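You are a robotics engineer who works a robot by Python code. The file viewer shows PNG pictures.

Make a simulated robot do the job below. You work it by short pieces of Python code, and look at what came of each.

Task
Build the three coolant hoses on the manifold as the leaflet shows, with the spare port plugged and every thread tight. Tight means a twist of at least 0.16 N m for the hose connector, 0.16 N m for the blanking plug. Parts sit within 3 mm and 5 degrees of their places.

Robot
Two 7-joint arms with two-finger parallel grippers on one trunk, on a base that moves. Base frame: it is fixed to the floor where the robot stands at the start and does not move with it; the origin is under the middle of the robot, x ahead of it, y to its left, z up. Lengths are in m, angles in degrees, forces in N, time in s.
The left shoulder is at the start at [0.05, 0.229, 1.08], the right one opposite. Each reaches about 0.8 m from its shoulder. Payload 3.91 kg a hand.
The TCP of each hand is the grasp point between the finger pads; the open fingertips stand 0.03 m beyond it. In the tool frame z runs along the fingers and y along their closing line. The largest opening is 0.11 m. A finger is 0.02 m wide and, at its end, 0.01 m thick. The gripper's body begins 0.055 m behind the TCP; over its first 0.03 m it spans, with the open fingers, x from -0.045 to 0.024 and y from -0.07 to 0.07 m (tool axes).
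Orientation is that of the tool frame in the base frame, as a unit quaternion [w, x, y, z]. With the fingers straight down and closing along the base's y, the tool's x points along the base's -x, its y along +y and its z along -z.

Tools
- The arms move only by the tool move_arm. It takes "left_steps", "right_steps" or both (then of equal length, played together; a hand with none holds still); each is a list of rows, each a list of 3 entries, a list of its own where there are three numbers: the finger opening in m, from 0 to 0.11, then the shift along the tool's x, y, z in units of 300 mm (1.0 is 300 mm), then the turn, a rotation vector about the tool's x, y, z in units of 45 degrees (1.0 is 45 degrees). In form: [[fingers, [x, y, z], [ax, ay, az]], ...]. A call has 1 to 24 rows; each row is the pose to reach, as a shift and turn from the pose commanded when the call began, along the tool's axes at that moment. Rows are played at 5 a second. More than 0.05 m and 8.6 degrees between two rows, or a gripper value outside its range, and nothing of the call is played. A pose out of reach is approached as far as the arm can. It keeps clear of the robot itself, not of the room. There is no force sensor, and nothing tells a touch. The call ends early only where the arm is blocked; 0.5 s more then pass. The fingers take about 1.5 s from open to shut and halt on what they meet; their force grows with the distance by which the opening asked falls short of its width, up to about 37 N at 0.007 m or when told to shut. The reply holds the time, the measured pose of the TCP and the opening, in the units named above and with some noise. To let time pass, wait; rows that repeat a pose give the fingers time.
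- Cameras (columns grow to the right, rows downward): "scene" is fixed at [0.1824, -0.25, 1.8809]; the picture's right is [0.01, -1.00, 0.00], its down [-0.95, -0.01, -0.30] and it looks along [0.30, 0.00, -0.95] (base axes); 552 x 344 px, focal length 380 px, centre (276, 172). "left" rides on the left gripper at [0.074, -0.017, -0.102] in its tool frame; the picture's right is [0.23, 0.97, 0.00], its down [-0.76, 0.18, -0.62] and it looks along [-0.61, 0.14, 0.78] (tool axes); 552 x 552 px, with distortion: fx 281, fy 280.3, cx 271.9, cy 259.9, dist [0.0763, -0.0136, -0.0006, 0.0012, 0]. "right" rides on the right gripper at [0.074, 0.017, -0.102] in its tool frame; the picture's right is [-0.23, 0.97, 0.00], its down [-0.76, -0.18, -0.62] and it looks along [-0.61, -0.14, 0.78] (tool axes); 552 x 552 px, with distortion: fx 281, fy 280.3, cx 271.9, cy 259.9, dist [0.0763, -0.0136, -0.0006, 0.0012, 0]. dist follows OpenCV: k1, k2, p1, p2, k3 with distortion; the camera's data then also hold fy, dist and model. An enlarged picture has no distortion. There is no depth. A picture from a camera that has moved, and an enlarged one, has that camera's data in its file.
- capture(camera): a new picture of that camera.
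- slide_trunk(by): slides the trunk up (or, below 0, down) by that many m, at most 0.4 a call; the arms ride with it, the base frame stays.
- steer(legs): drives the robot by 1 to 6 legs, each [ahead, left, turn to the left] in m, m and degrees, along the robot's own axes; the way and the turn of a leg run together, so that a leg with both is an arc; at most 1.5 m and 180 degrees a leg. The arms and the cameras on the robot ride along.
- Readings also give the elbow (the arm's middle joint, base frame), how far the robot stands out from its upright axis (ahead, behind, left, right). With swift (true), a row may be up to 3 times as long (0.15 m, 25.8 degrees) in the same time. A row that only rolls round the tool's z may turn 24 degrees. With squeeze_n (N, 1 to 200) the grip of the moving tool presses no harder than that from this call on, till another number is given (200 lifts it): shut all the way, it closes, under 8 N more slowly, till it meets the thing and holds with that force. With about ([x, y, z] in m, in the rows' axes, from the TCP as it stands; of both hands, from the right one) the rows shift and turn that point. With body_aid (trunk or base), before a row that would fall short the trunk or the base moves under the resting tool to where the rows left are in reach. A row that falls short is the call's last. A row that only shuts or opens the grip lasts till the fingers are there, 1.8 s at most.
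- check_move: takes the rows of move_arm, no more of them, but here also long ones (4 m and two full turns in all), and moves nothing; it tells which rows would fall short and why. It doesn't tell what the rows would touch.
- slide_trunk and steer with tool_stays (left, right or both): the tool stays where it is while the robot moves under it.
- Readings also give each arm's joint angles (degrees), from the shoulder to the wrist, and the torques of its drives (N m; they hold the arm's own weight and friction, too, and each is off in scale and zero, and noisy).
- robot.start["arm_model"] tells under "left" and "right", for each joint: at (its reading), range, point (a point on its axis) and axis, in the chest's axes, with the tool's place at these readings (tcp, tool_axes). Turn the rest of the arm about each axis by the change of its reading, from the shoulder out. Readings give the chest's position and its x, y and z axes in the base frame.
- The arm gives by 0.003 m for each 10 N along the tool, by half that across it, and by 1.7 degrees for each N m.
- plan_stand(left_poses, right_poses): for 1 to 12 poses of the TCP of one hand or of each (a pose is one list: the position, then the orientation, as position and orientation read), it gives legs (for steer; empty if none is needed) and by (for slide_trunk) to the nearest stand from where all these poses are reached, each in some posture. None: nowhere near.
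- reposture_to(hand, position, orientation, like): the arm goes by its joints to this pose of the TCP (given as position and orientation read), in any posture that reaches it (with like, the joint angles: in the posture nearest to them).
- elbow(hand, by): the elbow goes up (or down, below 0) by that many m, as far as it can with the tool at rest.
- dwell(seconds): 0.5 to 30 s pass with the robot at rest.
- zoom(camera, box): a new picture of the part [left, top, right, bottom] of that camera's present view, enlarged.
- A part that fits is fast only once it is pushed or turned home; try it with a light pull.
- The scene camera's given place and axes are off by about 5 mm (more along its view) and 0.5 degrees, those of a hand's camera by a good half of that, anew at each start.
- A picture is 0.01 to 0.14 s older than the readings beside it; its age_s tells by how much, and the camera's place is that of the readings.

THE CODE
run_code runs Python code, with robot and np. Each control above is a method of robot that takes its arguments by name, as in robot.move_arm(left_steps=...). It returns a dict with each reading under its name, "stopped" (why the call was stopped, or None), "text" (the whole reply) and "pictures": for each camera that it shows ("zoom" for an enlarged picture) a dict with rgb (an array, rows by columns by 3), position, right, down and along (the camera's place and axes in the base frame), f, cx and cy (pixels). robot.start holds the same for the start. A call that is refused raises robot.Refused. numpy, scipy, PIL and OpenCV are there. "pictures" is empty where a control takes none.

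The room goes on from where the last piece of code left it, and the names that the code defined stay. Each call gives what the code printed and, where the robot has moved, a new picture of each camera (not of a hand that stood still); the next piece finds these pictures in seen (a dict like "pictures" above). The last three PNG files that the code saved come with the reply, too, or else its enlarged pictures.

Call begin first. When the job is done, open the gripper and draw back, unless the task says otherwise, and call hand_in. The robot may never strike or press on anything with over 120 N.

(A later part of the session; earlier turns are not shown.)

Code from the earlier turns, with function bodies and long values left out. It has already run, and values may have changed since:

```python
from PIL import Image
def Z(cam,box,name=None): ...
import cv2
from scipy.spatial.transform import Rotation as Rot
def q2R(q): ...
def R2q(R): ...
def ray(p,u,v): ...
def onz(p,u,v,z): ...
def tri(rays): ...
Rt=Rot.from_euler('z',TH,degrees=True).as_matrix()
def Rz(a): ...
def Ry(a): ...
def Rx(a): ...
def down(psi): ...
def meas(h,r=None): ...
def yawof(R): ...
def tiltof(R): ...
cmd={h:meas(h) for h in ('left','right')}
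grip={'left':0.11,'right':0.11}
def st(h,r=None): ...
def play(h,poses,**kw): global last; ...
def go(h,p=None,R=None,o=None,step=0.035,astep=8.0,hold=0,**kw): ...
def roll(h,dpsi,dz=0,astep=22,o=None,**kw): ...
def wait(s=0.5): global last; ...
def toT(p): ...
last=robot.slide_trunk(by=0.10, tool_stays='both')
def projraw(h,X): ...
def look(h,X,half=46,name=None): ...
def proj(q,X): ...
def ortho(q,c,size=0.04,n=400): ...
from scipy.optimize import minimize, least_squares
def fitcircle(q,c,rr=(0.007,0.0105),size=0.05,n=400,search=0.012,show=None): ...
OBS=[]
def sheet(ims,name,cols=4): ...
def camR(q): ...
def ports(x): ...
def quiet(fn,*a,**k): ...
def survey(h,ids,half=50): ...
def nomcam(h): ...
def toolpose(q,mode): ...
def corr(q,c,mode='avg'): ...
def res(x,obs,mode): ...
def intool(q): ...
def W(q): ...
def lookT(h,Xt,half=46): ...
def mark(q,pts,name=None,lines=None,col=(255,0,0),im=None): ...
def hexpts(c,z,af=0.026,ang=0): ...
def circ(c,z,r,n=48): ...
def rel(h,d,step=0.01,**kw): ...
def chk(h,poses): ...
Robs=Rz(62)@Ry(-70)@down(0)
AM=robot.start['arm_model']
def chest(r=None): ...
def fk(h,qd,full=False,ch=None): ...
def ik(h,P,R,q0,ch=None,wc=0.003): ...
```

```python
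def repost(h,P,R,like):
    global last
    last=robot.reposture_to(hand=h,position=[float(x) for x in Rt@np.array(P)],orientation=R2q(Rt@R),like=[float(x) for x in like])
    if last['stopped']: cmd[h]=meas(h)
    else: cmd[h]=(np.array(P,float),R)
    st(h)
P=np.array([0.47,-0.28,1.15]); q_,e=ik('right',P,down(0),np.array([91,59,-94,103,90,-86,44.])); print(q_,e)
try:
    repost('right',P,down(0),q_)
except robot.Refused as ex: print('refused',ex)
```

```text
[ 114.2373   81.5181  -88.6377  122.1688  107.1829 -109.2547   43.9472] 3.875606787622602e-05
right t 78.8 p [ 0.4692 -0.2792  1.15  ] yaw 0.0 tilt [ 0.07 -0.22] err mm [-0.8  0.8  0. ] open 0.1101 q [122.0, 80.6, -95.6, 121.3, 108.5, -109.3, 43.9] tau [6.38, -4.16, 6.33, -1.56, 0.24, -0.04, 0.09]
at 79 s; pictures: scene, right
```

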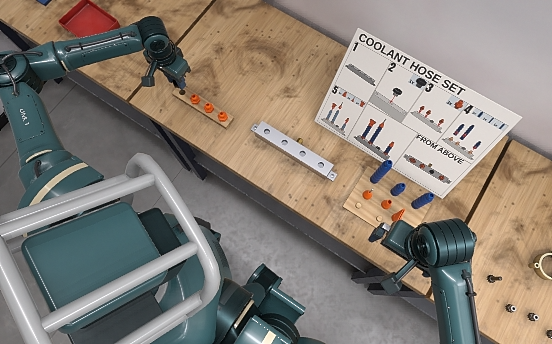

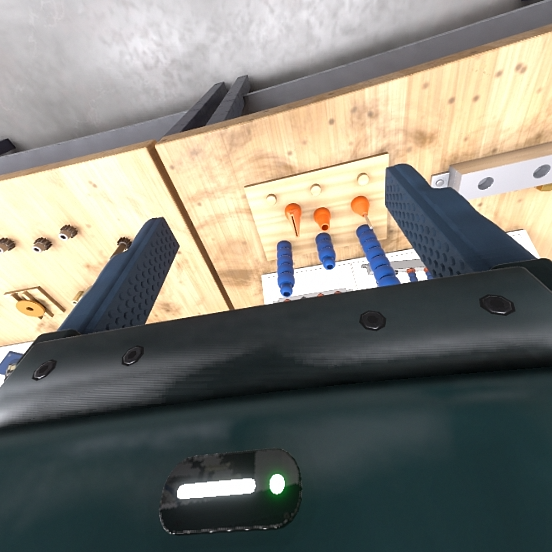

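```python
go('right',[0.60,0.03,1.12],down(0)); go('right',[0.618,0.05,0.985]); wait(0.6); st('right')
ims=survey('right',[0,1,2,3])
for d in (-40,-40,110,30,30,30,30,30,30):
    roll('right',d); wait(0.6); ims+=survey('right',[0,1,2,3])
st('right')
roll('right',-210)
for p,R in [([0.60,0.05,0.98],Ry(-20)@down(0)),([0.65,0.05,0.975],Ry(20)@down(0)),([0.62,0.08,0.99],Rx(-20)@down(0)),([0.62,0.03,0.99],Rx(20)@down(0)),([0.62,0.057,0.95],down(0)),([0.60,0.0,0.96],down(0)),([0.62,0.0,1.03],down(0))]:
    go('right',p,R); wait(0.6); st('right'); ims+=survey('right',[0,1,2,3])
sheet(ims,'a.png',9); print(len(OBS))
ob=[o for o in OBS if o['h']=='right']
for mode in ('cam','tcp','avg'):
    f=least_squares(res,np.r_[np.zeros(6),0.618,0.147,0,0.06,0.893],args=(ob,mode),x_scale=0.001)
    print(mode,f.x[:3]*1000,np.degrees(f.x[3:6]),f.x[6:],'rms',f.fun[:-6].std())
```

```text
right t 83.3 p [0.6188 0.0525 0.9855] yaw -0.1 tilt [ 0.06 -0.22] err mm [0.8 2.5 0.5] open 0.1101 q [97.3, 14.4, -104.8, 85.3, 98.3, -78.0, 69.4] tau [14.73, 1.31, 7.61, -0.75, 0.22, 0.04, 0.05] 
weak 0 0.1872672438621521
weak 3 0.5580070614814758
right t 96.7 p [0.618  0.0507 0.9851] yaw -150.1 tilt [0. 0.] err mm [0.  0.7 0.1] open 0.1101 q [90.3, 16.0, -96.1, 85.6, 90.6, -83.9, -140.0] tau [14.37, 0.88, 7.82, -0.02, 0.17, 0.06, 0.09] 
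right t 101.7 p [0.6012 0.0505 0.9805] yaw 0.1 tilt [19.65  0.06] err mm [1.2 0.5 0.5] open 0.1101 q [85.2, 20.4, -93.7, 104.6, 64.3, -84.3, 86.5] tau [12.95, -0.02, 7.93, 0.36, -0.12, 0.07, 0.03] 
right t 103.9 p [0.6504 0.0501 0.9755] yaw 0.2 tilt [-19.43  -0.02] err mm [0.4 0.1 0.5] open 0.1101 q [82.0, 4.2, -86.3, 52.0, 96.7, -100.8, 49.0] tau [15.93, 0.55, 6.33, 0.97, 0.42, -0.13, 0.07] 
right t 105.8 p [0.6195 0.0813 0.991 ] yaw -0.2 tilt [  0.1 -19.5] err mm [-0.5  1.3  1. ] open 0.1101 q [87.9, -1.2, -95.4, 69.1, 83.2, -103.0, 70.6] tau [14.01, 0.82, 6.96, -0.15, 0.1, -0.23, 0.01] 
right t 107.8 p [0.6194 0.0298 0.9895] yaw 0.2 tilt [-0.27 19.47] err mm [-0.6 -0.2 -0.5] open 0.1101 q [76.6, 29.5, -80.4, 93.3, 88.0, -75.9, 61.9] tau [13.99, 0.3, 8.12, 1.3, 0.34, 0.31, 0.06] 
right t 109.5 p [0.6197 0.0583 0.9492] yaw 0.1 tilt [0.08 0.14] err mm [-0.3  1.3 -0.8] open 0.1101 q [79.7, 14.4, -89.6, 82.7, 80.4, -86.5, 68.8] tau [13.97, 0.53, 7.85, 1.29, 0.18, 0.09, 0.04] 
right t 110.9 p [0.5998 0.0014 0.9577] yaw 0.1 tilt [-0.03  0.11] err mm [-0.2  1.4 -2.3] open 0.1101 q [80.7, 25.7, -89.9, 95.0, 81.4, -86.7, 69.7] tau [13.85, 0.05, 7.85, 0.86, 0.19, 0.06, 0.04] 
weak 1 0.37689322233200073
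right t 112.6 p [0.6191 0.0008 1.0298] yaw 0.1 tilt [-0.03  0.11] err mm [-0.9  0.8 -0.2] open 0.1101 q [89.6, 24.7, -86.9, 91.1, 89.8, -92.8, 66.7] tau [13.73, 0.91, 7.91, 0.27, 0.2, 0.06, 0.05] 
132
cam [-4.3209 -1.0744  1.2458] [-0.0452 -0.0351  0.3247] [0.6184 0.1472 0.0002 0.0602 0.8949] rms 0.5783066084255613
tcp [-3.9123 -0.4287  2.7938] [ 0.1332 -0.4043  0.324 ] [0.6185 0.1461 0.0016 0.0597 0.8945] rms 0.5164445011540093
avg [-4.2681 -0.7     1.979 ] [ 0.0484 -0.1854  0.3224] [0.6185 0.1467 0.0007 0.0599 0.8947] rms 0.4096853978148786
at 113 s; pictures: scene, right, a.png
```

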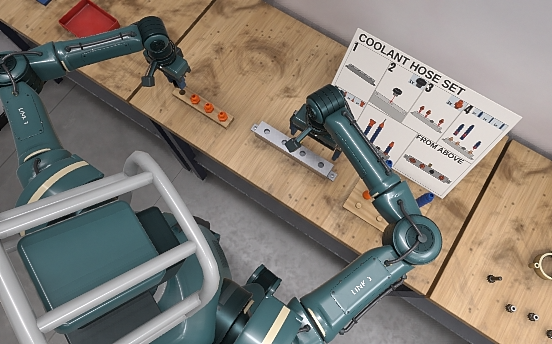

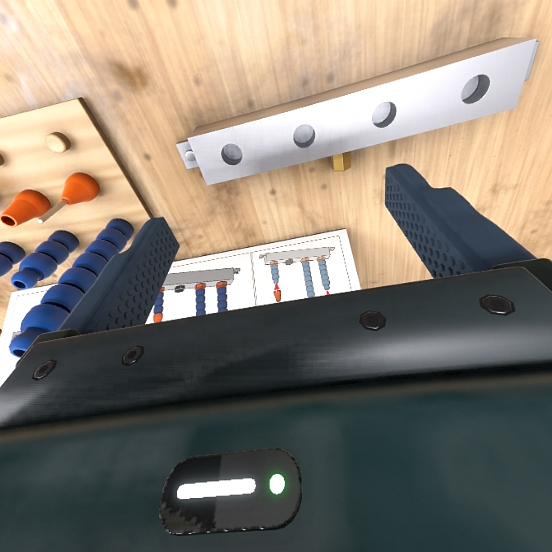

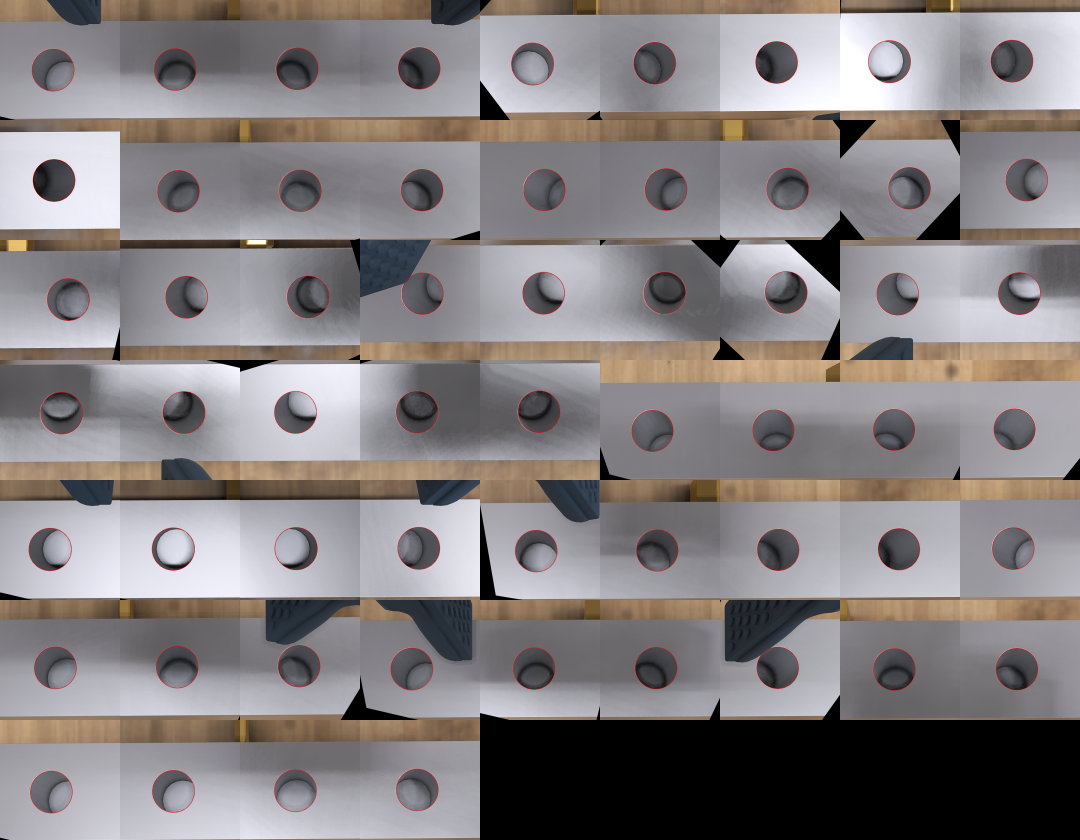

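```python
def res2(x):
    a=res(np.r_[x[:6],x[12:15],0.06,x[15]],[o for o in OBS if o['h']=='left'],'avg')
    b=res(np.r_[x[6:12],x[12:15],0.06,x[15]],[o for o in OBS if o['h']=='right'],'avg')
    return np.r_[a,b]
f=least_squares(res2,np.r_[np.zeros(12),0.618,0.147,0,0.893],x_scale=0.001); x=f.x
CAL={'left':x[:6].copy(),'right':x[6:12].copy()}; PORT=ports(np.r_[x[12:15],0.06,x[15]]); print(PORT,f.fun.std())
for h in CAL: print(CAL[h][:3]*1000,np.degrees(CAL[h][3:]))
chk('right',[([0.54,-0.08,1.06],down(0)),([0.52,-0.12,1.06],Rz(31)@Ry(-35)@down(0)),([0.52,-0.15,1.05],Robs),([0.52,-0.15,0.98],Robs)])
```

```text
[[ 0.6185  0.1466  0.8943]
 [ 0.6185  0.0866  0.8943]
 [ 0.6186  0.0266  0.8943]
 [ 0.6186 -0.0334  0.8943]] 0.40703222727179433
[ 5.0539 -1.486   0.1417] [-0.0003 -0.4095  0.0948]
[-4.1913 -0.6631  2.2198] [ 0.0745 -0.1905  0.3334]
right hand would fall short: row 4 (row 4: joint 5 at its end (1 is at the shoulder); short by 0.033 m and 0.0 degrees; another posture of the arm reaches the last pose; with body_aid the robot looks for a place from which the rows are in reach)
at 113 s; pictures: scene
```

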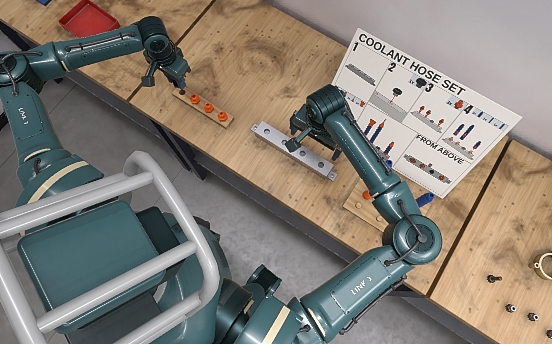

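```python
for psi,tl,P in [(62,55,[0.52,-0.14,0.95]),(80,60,[0.53,-0.14,0.96]),(45,55,[0.50,-0.12,0.95]),(45,65,[0.50,-0.12,0.97])]:
    R=Rz(psi)@Ry(-tl)@down(0); print(psi,tl)
    chk('right',[([0.54,-0.08,1.06],down(0)),([0.52,-0.12,1.06],Rz(psi/2)@Ry(-tl/2)@down(0)),([P[0],P[1],1.04],R),(P,R)])
    print(ik('right',np.array(P),R,np.array([60,40,-60,110,60,-50,40.])))
```

```text
62 55
every row is in reach
(array([ -7.6051,  67.5867, -12.0585, 124.7839,  93.4567, -39.8853, -41.691 ]), np.float64(2.156891550249404e-05))
80 60
every row is in reach
(array([  2.5661,  54.1264,  -9.1082, 112.1264, 106.5798, -66.2424, -64.2627]), np.float64(6.449125793601251e-06))
45 55
right hand would fall short: row 3, 4 (row 3: joint 4 at its end (1 is at the shoulder); short by 0.02 m and 24.0 degrees; another posture of the arm reaches the last pose; with body_aid the robot looks for a place from which the rows are in reach)
(array([ 13.5825,  81.3228, -48.3045, 137.707 ,  30.4625, -22.2746,  32.6235]), np.float64(5.541261693627212e-05))
45 65
right hand would fall short: row 3, 4 (row 3: joint 4 at its end (1 is at the shoulder); short by 0.027 m and 36.0 degrees; another posture of the arm reaches the last pose; with body_aid the robot looks for a place from which the rows are in reach)
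(array([  7.2387,  84.6956, -45.9048, 137.7255,  -9.3506, -11.8206,  70.1101]), np.float64(5.684072189199704e-05))
at 113 s; pictures: scene
```

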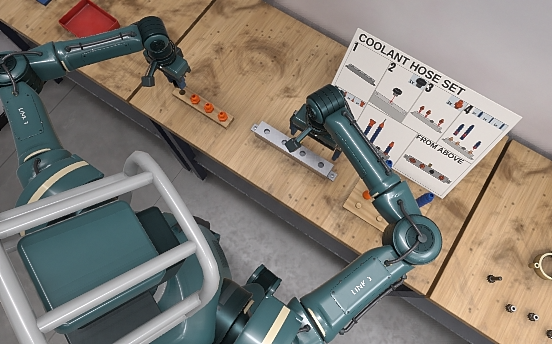

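```python
Robs=Rz(62)@Ry(-55)@down(0); Pobs=np.array([0.515,-0.14,0.955])
go('right',[0.54,-0.08,1.06],down(0),o=0.10); go('right',[0.52,-0.12,1.06],Rz(31)@Ry(-27)@down(0)); go('right',[0.515,-0.14,1.04],Robs); st('right'); go('right',Pobs,step=0.02); st('right')
go('left',[0.59,0.30,0.99],down(0)); go('left',[PORT[2][0]-0.002,PORT[2][1]+0.002,0.99]); roll('left',90); st('left')
rel('left',[0,0,-0.04],step=0.01); wait(0.6); st('left')
qr=look('right',PORT[2]+[0,0,0.015],46,'a.png')
```

```text
right t 117.3 p [ 0.5151 -0.1398  1.0401] yaw 62.0 tilt [21.9  41.64] err mm [0.1 0.2 0.1] open 0.0999 q [74.7, 89.8, -87.3, 132.6, 111.9, -30.7, -37.4] tau [5.79, 3.39, 7.0, 1.37, 0.36, 0.61, 0.11] 
right t 118.7 p [ 0.5156 -0.1401  0.9575] yaw 62.1 tilt [21.77 41.72] err mm [ 0.6 -0.1  2.5] open 0.0999 q [64.0, 84.5, -93.5, 126.6, 112.5, -19.2, -50.4] tau [6.01, 3.59, 6.5, 1.79, 0.31, 0.6, 0.11] 
left t 123.8 p [0.618  0.0259 0.9903] yaw 90.1 tilt [ 0.05 -0.16] err mm [ 1.4 -2.7  0.3] open 0.0285 q [84.4, 4.2, -87.2, 75.4, 84.1, -90.7, 160.8] tau [14.97, -0.33, 6.12, 0.8, 0.0, -0.08, 0.06] 
left t 125.6 p [0.6184 0.0271 0.9484] yaw 90.0 tilt [ 0.09 -0.31] err mm [ 1.8 -1.5 -1.6] open 0.0285 q [80.4, 3.9, -89.3, 73.9, 80.8, -87.2, 159.9] tau [14.05, -1.08, 5.84, 0.96, -0.06, 0.01, 0.04]
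at 126 s; pictures: scene, right, left, a.png
```

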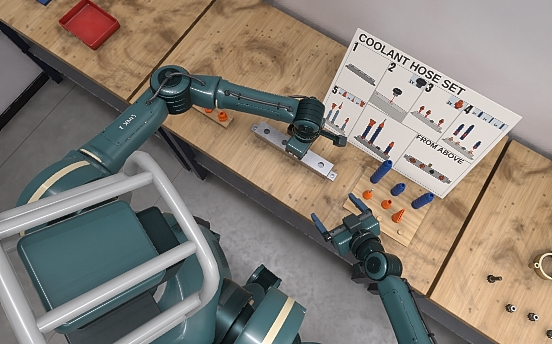

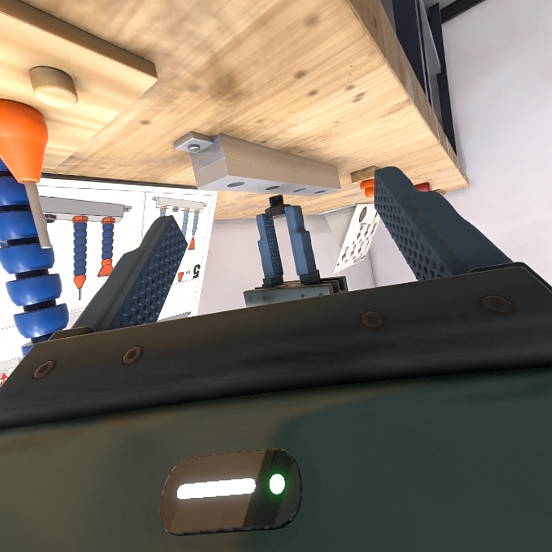

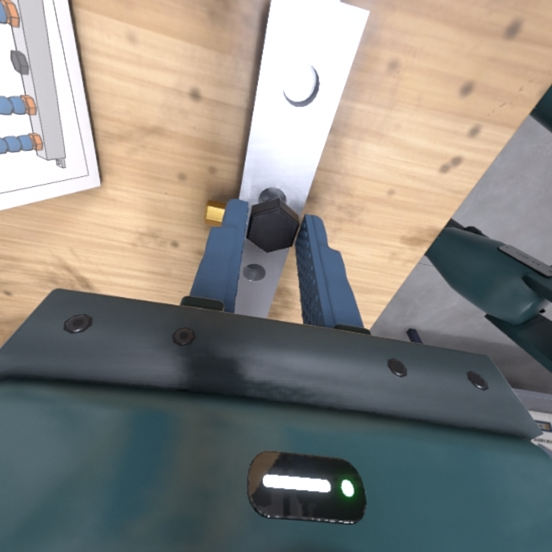

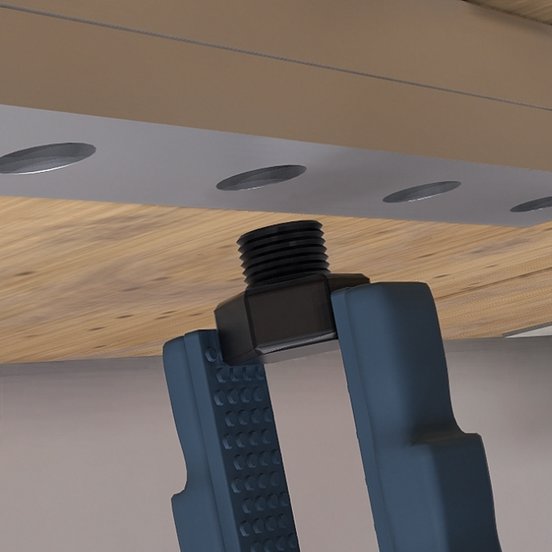

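```python
def side(q,c,wd=0.06,zr=(-0.015,0.045),ppm=9,grid=True):
    c=np.array(c,float); d=c-q['position']; d[2]=0; d/=np.linalg.norm(d); rgt=np.array([d[1],-d[0],0])
    nx=int(wd*1000*ppm); nz=int((zr[1]-zr[0])*1000*ppm)
    s=(np.arange(nx)-(nx-1)/2)/ppm/1000; z=zr[1]-np.arange(nz)/ppm/1000
    Sx,Zz=np.meshgrid(s,z); X=c+Sx[...,None]*rgt+Zz[...,None]*np.array([0,0,1.])
    uv=proj(q,X.reshape(-1,3)).reshape(nz,nx,2).astype(np.float32)
    im=cv2.remap(q['rgb'],uv[...,0],uv[...,1],cv2.INTER_CUBIC)
    im=(255*(im/255.)**0.7).astype(np.uint8)
    if grid:
        for k in range(int(np.ceil(zr[0]*200)),int(zr[1]*200)+1):
            y=int(round((zr[1]-k/200)*1000*ppm)); cv2.line(im,(0,y),(12,y),(255,255,0),1); cv2.line(im,(nx-12,y),(nx,y),(255,255,0),1)
            if k%2==0: cv2.putText(im,str(k*5),(14,y+4),0,0.4,(255,255,0),1)
        cv2.line(im,(nx//2,0),(nx//2,15),(255,255,0),1); cv2.line(im,(nx//2,nz-15),(nx//2,nz),(255,255,0),1)
    return im
Image.fromarray(side(W(qr),PORT[2])).save('a.png')
def portoff(h,ids):
    """tool pose relative to the manifold, from visible ports"""
    out=[]
    for i in ids:
        q=look(h,PORT[i],45); qw=W(q); C,r,s,im=fitcircle(qw,PORT[i],rr=(0.0082,0.0092),size=0.04,search=0.005)
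        P,R=toolpose(q,'avg'); print('port',i,'seen-err mm',((C-PORT[i])*1000).round(2),'r %.2f s %.2f'%(r*1000,s),'tool',P-(C-PORT[i])); out.append((C-PORT[i],im))
    return out,P,R
out,P,R=portoff('left',[1,2,3]); sheet([o[1] for o in out],'b.png',3)
print('tip',P+R@np.array([0,0,0.043])-PORT[2])
```

```text
port 1 seen-err mm [0.51 0.05 0.  ] r 8.62 s 0.88 tool [0.618  0.0279 0.9488]
port 2 seen-err mm [ 0.74 -0.4   0.  ] r 8.38 s 0.55 tool [0.6177 0.0283 0.9488]
port 3 seen-err mm [0.82 0.06 0.  ] r 8.66 s 0.97 tool [0.6177 0.0279 0.9488]
tip [-0.      0.0012  0.0115]
at 126 s; pictures: a.png, b.png
```

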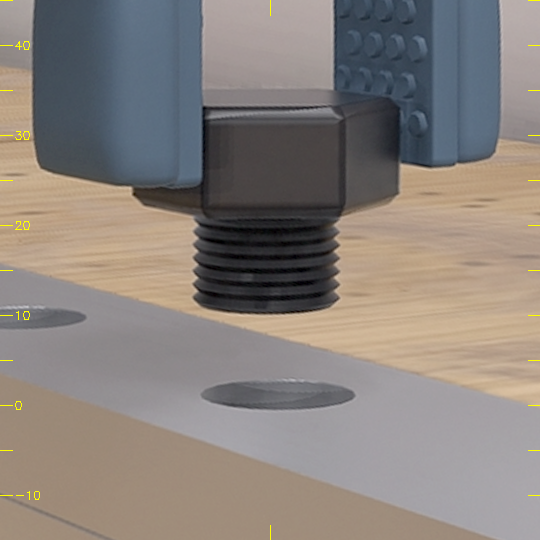

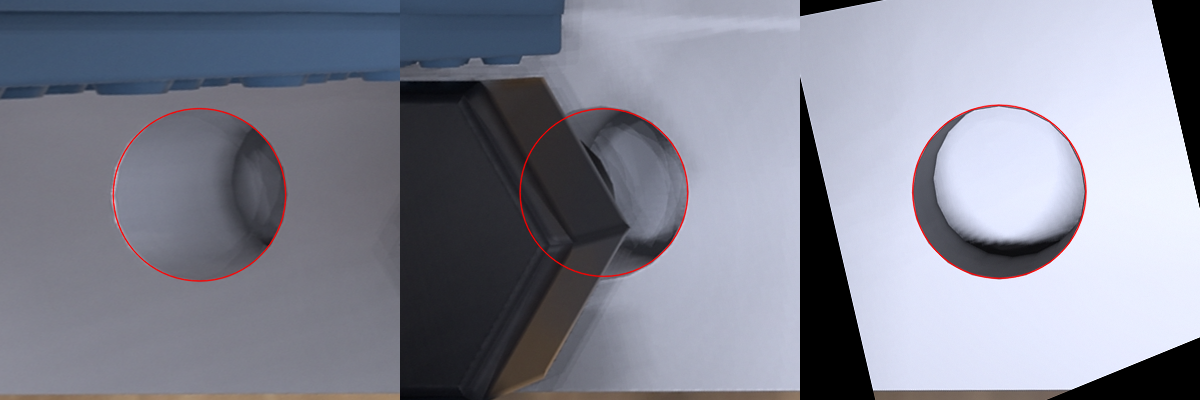

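```python
def sv(i,zr=(-0.006,0.034),wd=0.05,ppm=9):
    q=look('right',PORT[i]+[0,0,0.012],46); return side(W(q),PORT[i],wd,zr,ppm)
rel('left',[0.00075,-0.00125,-0.008],step=0.004); wait(0.6); st('left')
Image.fromarray(sv(2,ppm=14)).save('a.png')
out,P,R=portoff('left',[1,3]); print('tip',P+R@np.array([0,0,0.0444])-PORT[2]-np.mean([o[0] for o in out],0))
```

```text
left t 127.1 p [0.6199 0.0257 0.9399] yaw 90.0 tilt [-0.01 -0.26] err mm [ 2.6 -1.7 -2.1] open 0.0285 q [79.6, 3.3, -89.6, 72.8, 80.2, -86.5, 159.4] tau [14.53, -0.68, 5.77, 1.28, -0.07, -0.01, 0.01] 
port 1 seen-err mm [0.76 0.05 0.  ] r 8.64 s 0.88 tool [0.6192 0.026  0.9405]
port 3 seen-err mm [1.08 0.02 0.  ] r 8.64 s 0.96 tool [0.6189 0.026  0.9405]
tip [ 0.0004 -0.0008  0.0018]
at 127 s; pictures: scene, left, a.png
```

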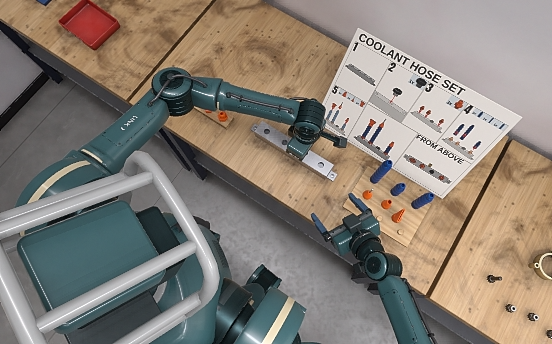

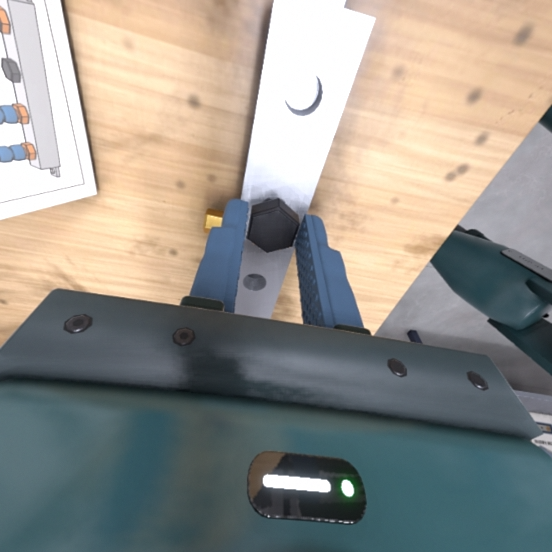

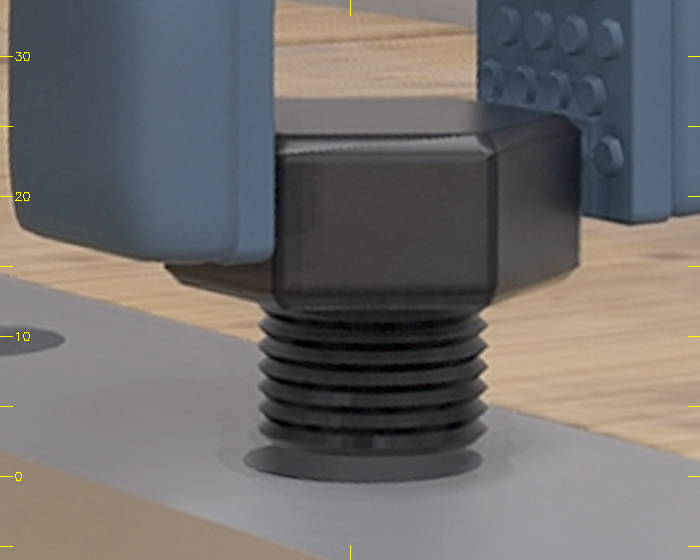

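```python
rel('left',[-0.0004,0.0007,-0.0005]); wait(0.5); st('left'); a=sv(2,ppm=10)
out,P,R=portoff('left',[1,3]); print('tip',P+R@np.array([0,0,0.0444])-PORT[2]-np.mean([o[0] for o in out],0))
Image.fromarray(a).save('a.png')
```

```text
left t 128.0 p [0.6185 0.0269 0.9403] yaw 90.0 tilt [-0.01 -0.26] err mm [ 1.6 -1.1 -1.2] open 0.0285 q [79.6, 3.5, -89.6, 73.1, 80.2, -86.6, 159.5] tau [14.29, -1.68, 5.81, 1.03, -0.04, -0.02, 0.03] 
port 1 seen-err mm [-0.45  1.03  0.  ] r 8.69 s 0.88 tool [0.6186 0.0262 0.9411]
port 3 seen-err mm [-0.32  0.39  0.  ] r 8.70 s 0.96 tool [0.6185 0.0268 0.9411]
tip [ 0.     -0.0002  0.0024]
at 128 s; pictures: scene, a.png
```

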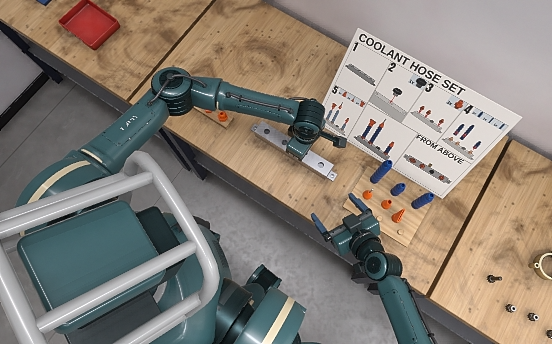

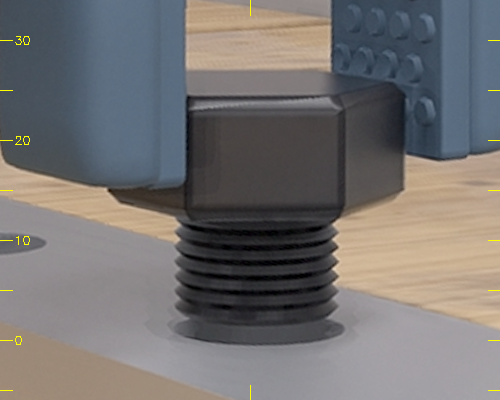

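```python
ims=[]
for k in range(4):
    rel('left',[0,0,-0.0015]); wait(0.5); st('left'); ims.append(sv(2,ppm=8))
sheet(ims,'a.png',2)
```

```text
left t 128.9 p [0.6192 0.026  0.9395] yaw 90.0 tilt [-0.01 -0.26] err mm [ 2.3 -2.  -0.5] open 0.0285 q [79.5, 3.5, -89.7, 73.1, 80.1, -86.5, 159.5] tau [14.53, -1.34, 5.83, 1.17, -0.06, -0.01, 0.05] 
left t 130.3 p [0.6175 0.0266 0.9378] yaw 90.0 tilt [ 0.14 -0.47] err mm [ 0.6 -1.4 -0.7] open 0.0285 q [79.3, 3.7, -89.7, 73.3, 80.0, -86.3, 159.6] tau [13.83, -0.27, 5.16, 0.96, -0.1, -0.32, 0.04] 
left t 131.2 p [0.6177 0.0282 0.9351] yaw 90.0 tilt [ 0.14 -0.47] err mm [ 0.8  0.1 -1.9] open 0.0285 q [79.1, 3.8, -89.8, 73.4, 79.8, -86.0, 159.5] tau [13.78, 0.51, 5.04, 0.69, -0.26, -0.65, 0.02] 
left t 132.2 p [0.6167 0.0255 0.9339] yaw 90.0 tilt [-0.06 -0.36] err mm [-0.2 -2.5 -1.6] open 0.0285 q [79.0, 3.6, -89.9, 73.1, 79.7, -86.1, 159.5] tau [14.5, -0.83, 5.55, 1.07, -0.1, -0.28, 0.03]
at 132 s; pictures: scene, left, a.png
```

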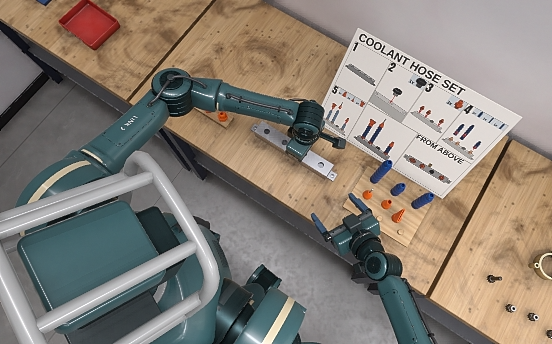

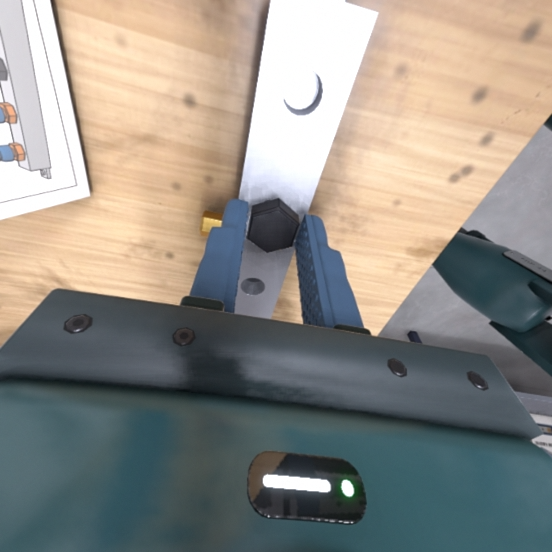

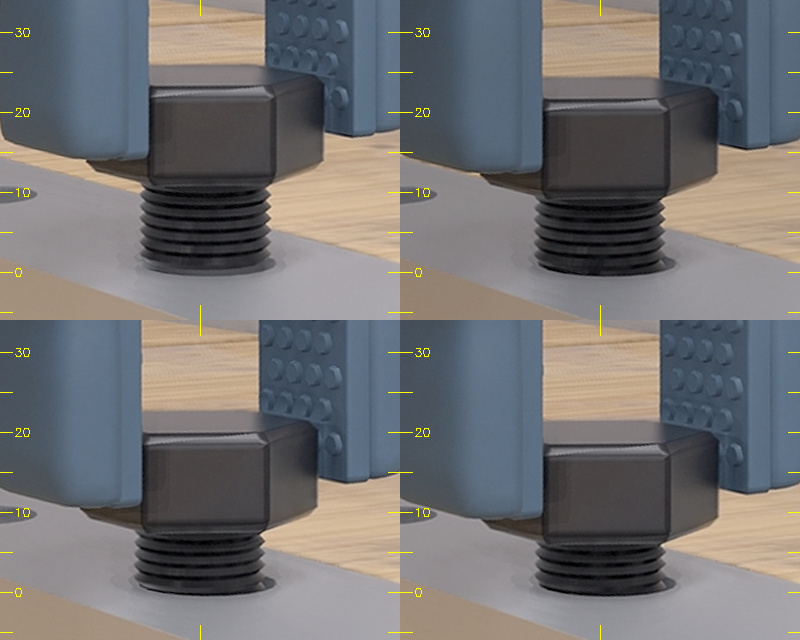

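```python
def tau(h,n=4):
    T=[]
    for i in range(n): wait(0.5); T.append(last[h+'_joint torques'])
    return np.mean(T,0)
def force(h,dt,pt=0.04):
    """external force on the tool at pt beyond the TCP (table frame) from a change of drive torques"""
    P,R,pts,axs=fk(h,last[h+'_joint angles'],True); X=P+R[:,2]*pt
    J=np.cross(axs,X-pts); w=np.array([1/0.4,1/0.4,1/0.2,1/0.2,1/0.05,1/0.05,0])
    return np.linalg.lstsq(J*w[:,None],-dt*w,rcond=None)[0]
T0=np.array([14.4,-1.2,5.8,1.15,-0.055,-0.01,0.035])
for t in ([13.83,-0.27,5.16,0.96,-0.1,-0.32,0.04],[13.78,0.51,5.04,0.69,-0.26,-0.65,0.02],[14.5,-0.83,5.55,1.07,-0.1,-0.28,0.03]): print(force('left',np.array(t)-T0))
t=tau('left'); print(t,force('left',t-T0))
ims=[sv(2,ppm=8)]
for k in range(2):
    rel('left',[0,0,-0.001]); t=tau('left',2); st('left'); print(force('left',t-T0)); ims.append(sv(2,ppm=8))
sheet(ims,'a.png',3)
```

```text
[ 0.2723 -1.3608  1.1075]
[ 0.1401 -2.9247  0.6897]
[ 0.2444 -1.1565 -0.226 ]
[14.5675 -0.7725  5.675   1.08   -0.12   -0.22    0.045 ] [ 0.0697 -0.9512 -0.3778]
left t 135.9 p [0.6186 0.0268 0.9342] yaw 90.0 tilt [ 0.04 -0.41] err mm [ 1.6 -1.2 -0.3] open 0.0285 q [78.9, 3.6, -89.9, 73.1, 79.6, -85.9, 159.5] tau [14.34, -0.15, 5.15, 1.07, -0.06, -0.62, 0.04] 
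[ 0.9483 -2.4521 -0.2031]
left t 137.3 p [0.6177 0.0263 0.9336] yaw 90.0 tilt [ 0.14 -0.47] err mm [ 0.8 -1.8  0.1] open 0.0285 q [78.9, 3.6, -89.9, 73.1, 79.5, -85.8, 159.5] tau [13.94, -0.3, 5.09, 1.24, 0.0, -0.62, 0.04] 
[ 1.1536 -2.3812  0.1954]
at 137 s; pictures: scene, a.png
```

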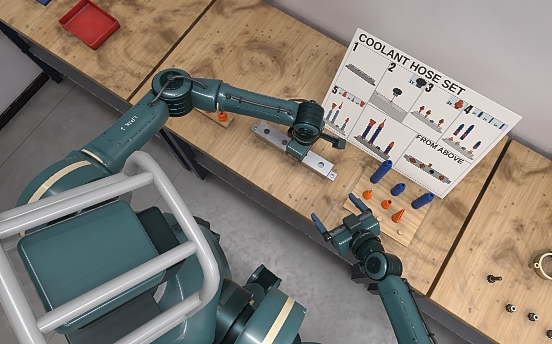

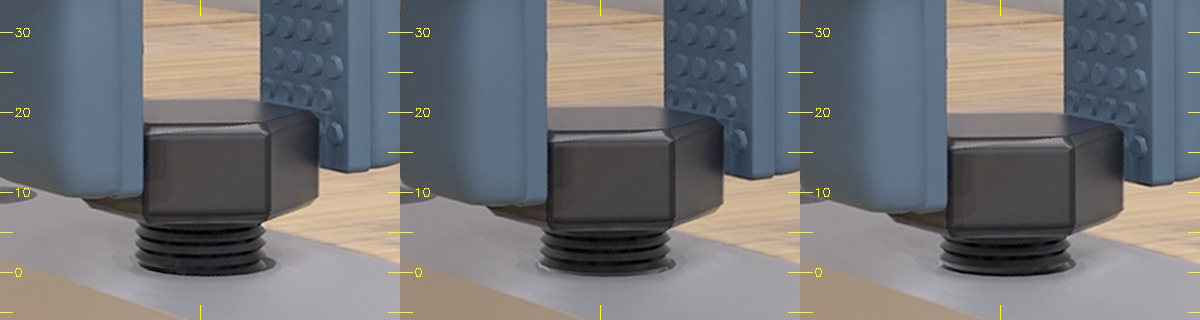

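```python
ims=[]
rel('left',[0.0002,-0.0004,0])
for k in range(3):
    rel('left',[0,0,-0.001]); t=tau('left',2); st('left'); print(force('left',t-T0)); ims.append(sv(2,ppm=8))
sheet(ims,'a.png',3)
```

```text
left t 139.1 p [0.6191 0.0262 0.9321] yaw 90.0 tilt [ 0.19 -0.37] err mm [ 2.  -1.4 -0.4] open 0.0285 q [78.8, 3.6, -89.9, 73.0, 79.4, -85.7, 159.5] tau [13.9, -0.08, 5.05, 1.19, 0.05, -0.77, 0.04] 
[ 1.64   -2.9803  0.045 ]
left t 140.4 p [0.6191 0.0262 0.9321] yaw 90.0 tilt [ 0.19 -0.37] err mm [ 2.  -1.4  0.6] open 0.0285 q [78.8, 3.5, -89.9, 72.9, 79.4, -85.7, 159.5] tau [13.05, -0.14, 4.64, 0.99, 0.03, -0.59, 0.05] 
[ 1.2596 -2.1819  1.9708]
left t 141.9 p [0.6191 0.0262 0.9321] yaw 90.0 tilt [ 0.19 -0.37] err mm [ 2.  -1.4  1.6] open 0.0285 q [78.7, 3.5, -89.9, 72.9, 79.4, -85.7, 159.4] tau [11.66, -0.2, 3.66, 0.96, -0.02, -0.41, 0.03] 
[ 0.7834 -1.5518  5.68  ]
at 142 s; pictures: scene, a.png
```

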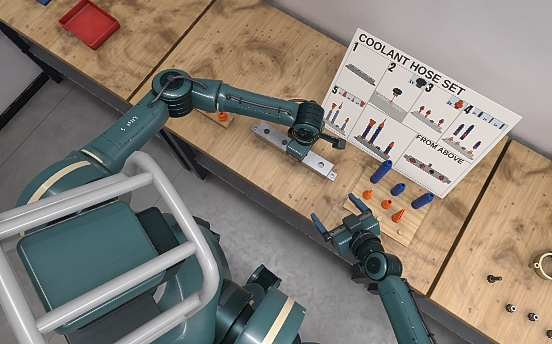

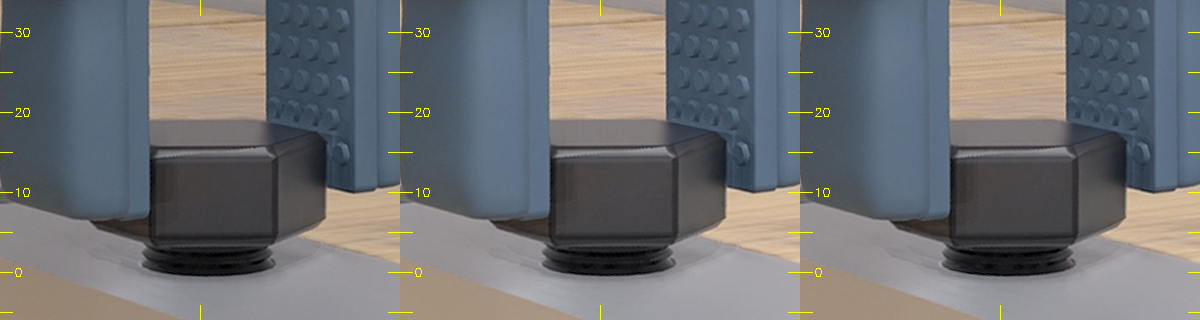

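```python
ims=[]
for k in range(6):
    roll('left',-30,dz=-0.0015*30/360 if k>1 else 0,astep=15); t=tau('left',2); print('yaw %.0f'%yawof(meas('left')[1]),'cmdz %.4f'%cmd['left'][0][2],meas('left')[0],'t7 %.3f'%t[6],force('left',t-T0).round(1),last['left_opening'])
    if k%2: ims.append(sv(2,ppm=8))
    if abs(t[6]-0.04)>0.15: break
sheet(ims,'a.png',3)
```

```text
yaw 60 cmdz 0.9305 [0.6188 0.0263 0.9319] t7 0.010 [-0.4 -2.7  5.3] 0.0285
yaw 30 cmdz 0.9305 [0.618  0.0253 0.9326] t7 0.010 [-0.4 -2.1  5.8] 0.0285
yaw 0 cmdz 0.9304 [0.618  0.0256 0.9325] t7 0.005 [-2.3 -0.5  5.4] 0.0285
yaw -30 cmdz 0.9303 [0.6174 0.0267 0.931 ] t7 0.015 [-3.5  0.9  6.5] 0.0285
yaw -60 cmdz 0.9301 [0.6178 0.027  0.9308] t7 0.025 [-1.5 -1.7  4.3] 0.0285
yaw -90 cmdz 0.9300 [0.6186 0.0268 0.9317] t7 0.015 [-0.6 -0.1  6.2] 0.0285
at 153 s; pictures: scene, left, a.png
```

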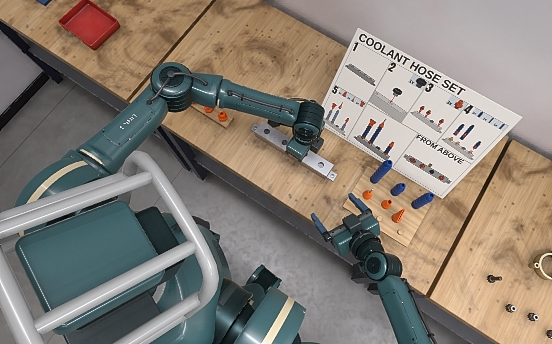

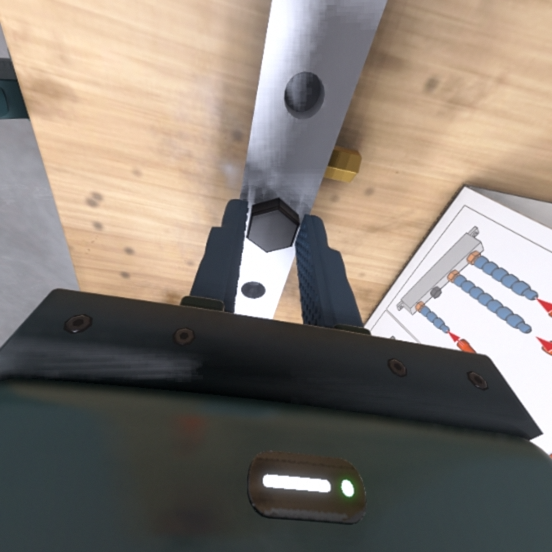

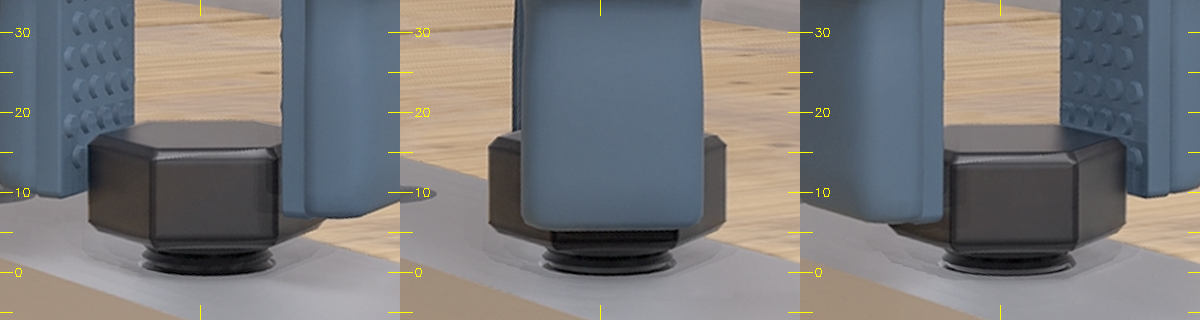

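```python
T7=0.04
def turn(h,total,chunk=30,lim=0.07,n=1,pitch=0.0015,verbose=True):
    done=0
    while done<total-1e-6:
        c=min(chunk,total-done)
        r=roll(h,-c,dz=-pitch*c/360,astep=15); done+=c; t=tau(h,n)
        if verbose: print('turned %.0f q7 %.1f'%(done,last[h+'_joint angles'][6]),'cmdz %.4f'%cmd[h][0][2],meas(h)[0],'t7 %.3f'%(t[6]-T7),force(h,t-T0).round(1),last[h+'_opening'])
        if abs(t[6]-T7)>lim or r['stopped']: return done,True
    return done,False
print(turn('left',120))
ims=[sv(2,ppm=8)]
rel('left',[0,0,0.0015]); go('left',o=0.042,hold=1); wait(0.5); st('left'); ims.append(sv(2,ppm=8))
roll('left',300); t=tau('left',3); st('left'); print(t); ims.append(sv(2,ppm=8))
sheet(ims,'a.png',3)
```

```text
turned 30 q7 -50.5 cmdz 0.9299 [0.6189 0.0268 0.9316] t7 -0.060 [-1.7  1.6  6.8] 0.0285
turned 60 q7 -80.3 cmdz 0.9297 [0.6203 0.0276 0.9314] t7 -0.020 [0.6 0.4 6.4] 0.0285
turned 90 q7 -110.0 cmdz 0.9296 [0.6203 0.0272 0.9313] t7 -0.020 [ 0.5 -0.   4.1] 0.0285
turned 120 q7 -139.8 cmdz 0.9295 [0.6201 0.0269 0.9312] t7 0.000 [ 0.4 -2.1  4.1] 0.0285
(120, False)
left t 159.9 p [0.6186 0.0265 0.9305] yaw 150.2 tilt [-0.11 -0.35] err mm [ 1.4 -1.2 -0.5] open 0.0416 q [84.3, 3.3, -97.3, 72.9, 86.9, -80.8, -140.1] tau [14.68, -1.2, 5.86, 0.35, -0.06, -0.01, 0.05] 
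left t 165.3 p [0.6178 0.0267 0.9304] yaw 90.0 tilt [0.16 0.05] err mm [ 0.7 -0.9 -0.6] open 0.0416 q [80.7, 3.3, -92.0, 72.6, 81.9, -84.8, 159.4] tau [14.51, -1.1, 5.7, 1.05, -0.05, 0.0, 0.03] 
[14.6367 -0.9633  5.7767  0.9633 -0.04   -0.0033  0.0167]
at 165 s; pictures: scene, left, a.png
```

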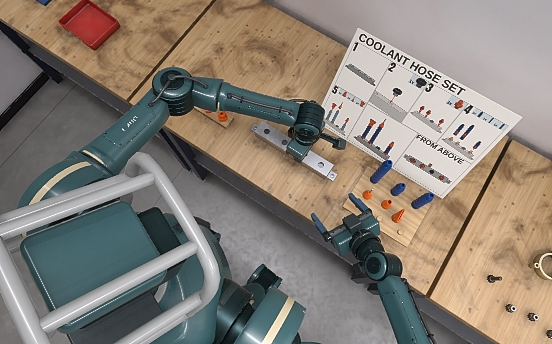

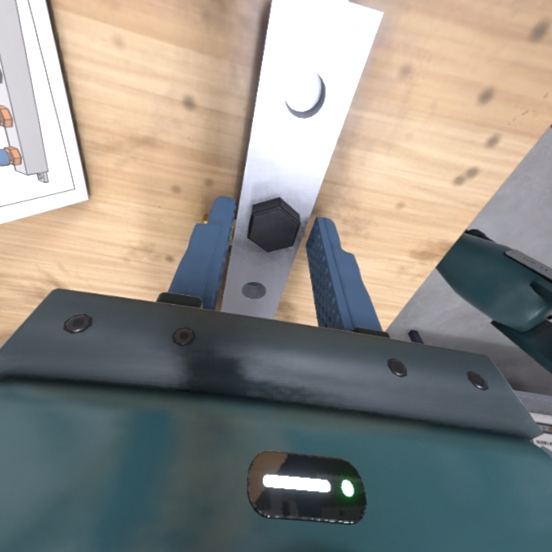

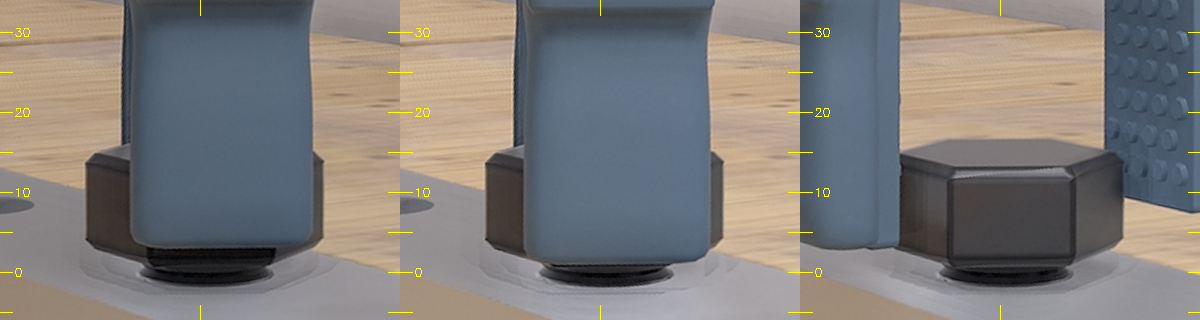

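```python
go('left',o=0.0,hold=1,squeeze_n=14); t=tau('left',2); st('left'); print(force('left',t-T0))
print(turn('left',300,chunk=30,lim=0.09))
ims=[sv(2,ppm=8)]
go('left',o=0.042,hold=1); roll('left',300); t=tau('left',2); st('left'); ims.append(sv(2,ppm=8))
sheet(ims,'a.png',2)
```

```text
left t 168.1 p [0.6175 0.0266 0.9304] yaw 90.0 tilt [0. 0.] err mm [ 0.4 -1.  -0.6] open 0.0291 q [80.6, 3.3, -92.0, 72.7, 81.9, -84.8, 159.5] tau [14.43, -0.98, 5.9, 0.84, -0.05, 0.0, 0.04] 
[-0.0875 -0.0016 -0.1427]
turned 30 q7 129.9 cmdz 0.9309 [0.6203 0.0259 0.9313] t7 0.050 [-0.3  0.  -0.2] 0.0291
turned 60 q7 99.8 cmdz 0.9307 [0.6202 0.026  0.9312] t7 -0.020 [-0.1  0.   0.1] 0.0291
turned 90 q7 69.9 cmdz 0.9306 [0.6202 0.0261 0.9311] t7 -0.020 [ 0.1 -0.2 -0.4] 0.0291
turned 120 q7 40.1 cmdz 0.9305 [0.6202 0.0262 0.9309] t7 -0.040 [-0.1 -0.2 -0.4] 0.0291
turned 150 q7 9.8 cmdz 0.9304 [0.6203 0.0263 0.9308] t7 -0.070 [-1.3  1.7  0.4] 0.0291
turned 180 q7 -20.2 cmdz 0.9302 [0.619  0.0275 0.9299] t7 0.000 [-1.5  2.   0.6] 0.0291
turned 210 q7 -49.9 cmdz 0.9301 [0.6191 0.0273 0.9298] t7 0.030 [-2.   2.4  0.6] 0.0291
turned 240 q7 -80.0 cmdz 0.9300 [0.6192 0.0272 0.9297] t7 -0.030 [-1.8  1.9  0.3] 0.0291
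turned 270 q7 -110.2 cmdz 0.9299 [0.6192 0.0271 0.9295] t7 -0.020 [-2.2  2.1  0.1] 0.0291
turned 300 q7 -140.0 cmdz 0.9297 [0.6186 0.027  0.9291] t7 -0.050 [-1.8  2.  -2.5] 0.0291
(300, False)
left t 187.2 p [0.6192 0.0261 0.9294] yaw 89.9 tilt [-0.05  0.16] err mm [ 2.  -1.5 -0.3] open 0.042 q [80.5, 3.3, -92.0, 72.7, 81.7, -84.9, 159.5] tau [14.52, -1.24, 5.76, 0.99, -0.03, 0.0, 0.03]
at 187 s; pictures: scene, a.png
```

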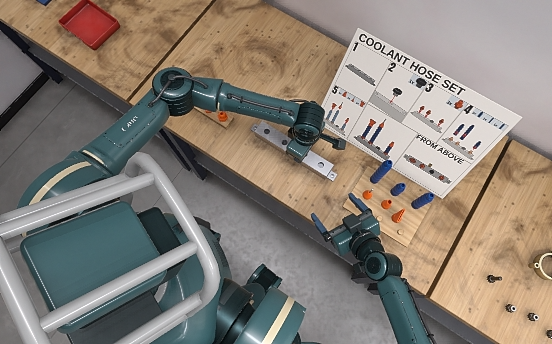

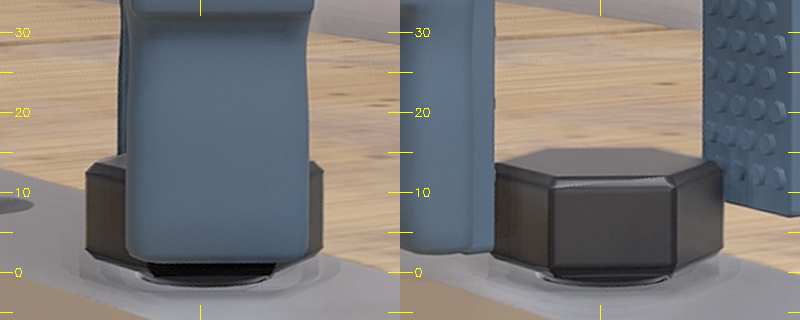

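```python
go('left',o=0.0,hold=1,squeeze_n=14); wait(0.5)
d,hit=turn('left',300,chunk=20,lim=0.10); print(d,hit)
ims=[sv(2,ppm=8)]
if not hit:
    go('left',o=0.042,hold=1); roll('left',300); t=tau('left',2); st('left'); ims.append(sv(2,ppm=8))
sheet(ims,'a.png',2)
```

```text
turned 20 q7 139.6 cmdz 0.9297 [0.6192 0.0262 0.9293] t7 0.000 [-0.3 -0.  -0.2] 0.0287
turned 40 q7 119.9 cmdz 0.9296 [0.6192 0.0263 0.9293] t7 -0.070 [-0.1  0.2  2.3] 0.0287
turned 60 q7 99.6 cmdz 0.9295 [0.6192 0.0263 0.9292] t7 -0.050 [0.3 0.1 3.1] 0.0287
turned 80 q7 80.1 cmdz 0.9294 [0.6191 0.0264 0.9291] t7 -0.030 [-0.7  1.6  3.9] 0.0287
turned 100 q7 59.7 cmdz 0.9293 [0.6191 0.0264 0.929 ] t7 -0.050 [-1.1  1.6  0.9] 0.0287
turned 120 q7 39.7 cmdz 0.9292 [0.6192 0.0265 0.9289] t7 -0.020 [-2.   2.8  2.3] 0.0287
turned 140 q7 19.6 cmdz 0.9292 [0.6193 0.0265 0.9289] t7 0.010 [-1.7  2.1  0.1] 0.0287
turned 160 q7 -0.1 cmdz 0.9291 [0.6192 0.0266 0.9288] t7 -0.030 [-0.3  0.5  2.7] 0.0287
turned 180 q7 -20.0 cmdz 0.9290 [0.6192 0.0265 0.9287] t7 -0.020 [1.2 1.3 2.3] 0.0287
turned 200 q7 -39.8 cmdz 0.9289 [0.6178 0.0264 0.9284] t7 0.040 [0.9 1.7 3.3] 0.0287
turned 220 q7 -60.1 cmdz 0.9288 [0.6177 0.0263 0.9283] t7 0.060 [0.  0.5 2.8] 0.0287
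turned 240 q7 -79.9 cmdz 0.9287 [0.6178 0.0263 0.9283] t7 -0.010 [0.2 0.3 2.8] 0.0287
turned 260 q7 -100.1 cmdz 0.9287 [0.6179 0.0263 0.9282] t7 -0.010 [0.1 0.5 2.7] 0.0287
turned 280 q7 -120.1 cmdz 0.9286 [0.6178 0.0262 0.9281] t7 -0.040 [0.1 0.6 2.5] 0.0287
turned 300 q7 -140.3 cmdz 0.9285 [0.6178 0.0262 0.928 ] t7 0.010 [0.1 0.7 3.3] 0.0287
300 False
left t 215.2 p [0.6184 0.0275 0.9293] yaw 90.1 tilt [-0.11 -0.2 ] err mm [ 1.2 -0.1  0.8] open 0.042 q [79.9, 3.4, -91.6, 72.6, 81.2, -84.7, 159.6] tau [14.66, -1.34, 5.73, 1.13, -0.04, -0.01, 0.02]
at 215 s; pictures: scene, a.png
```

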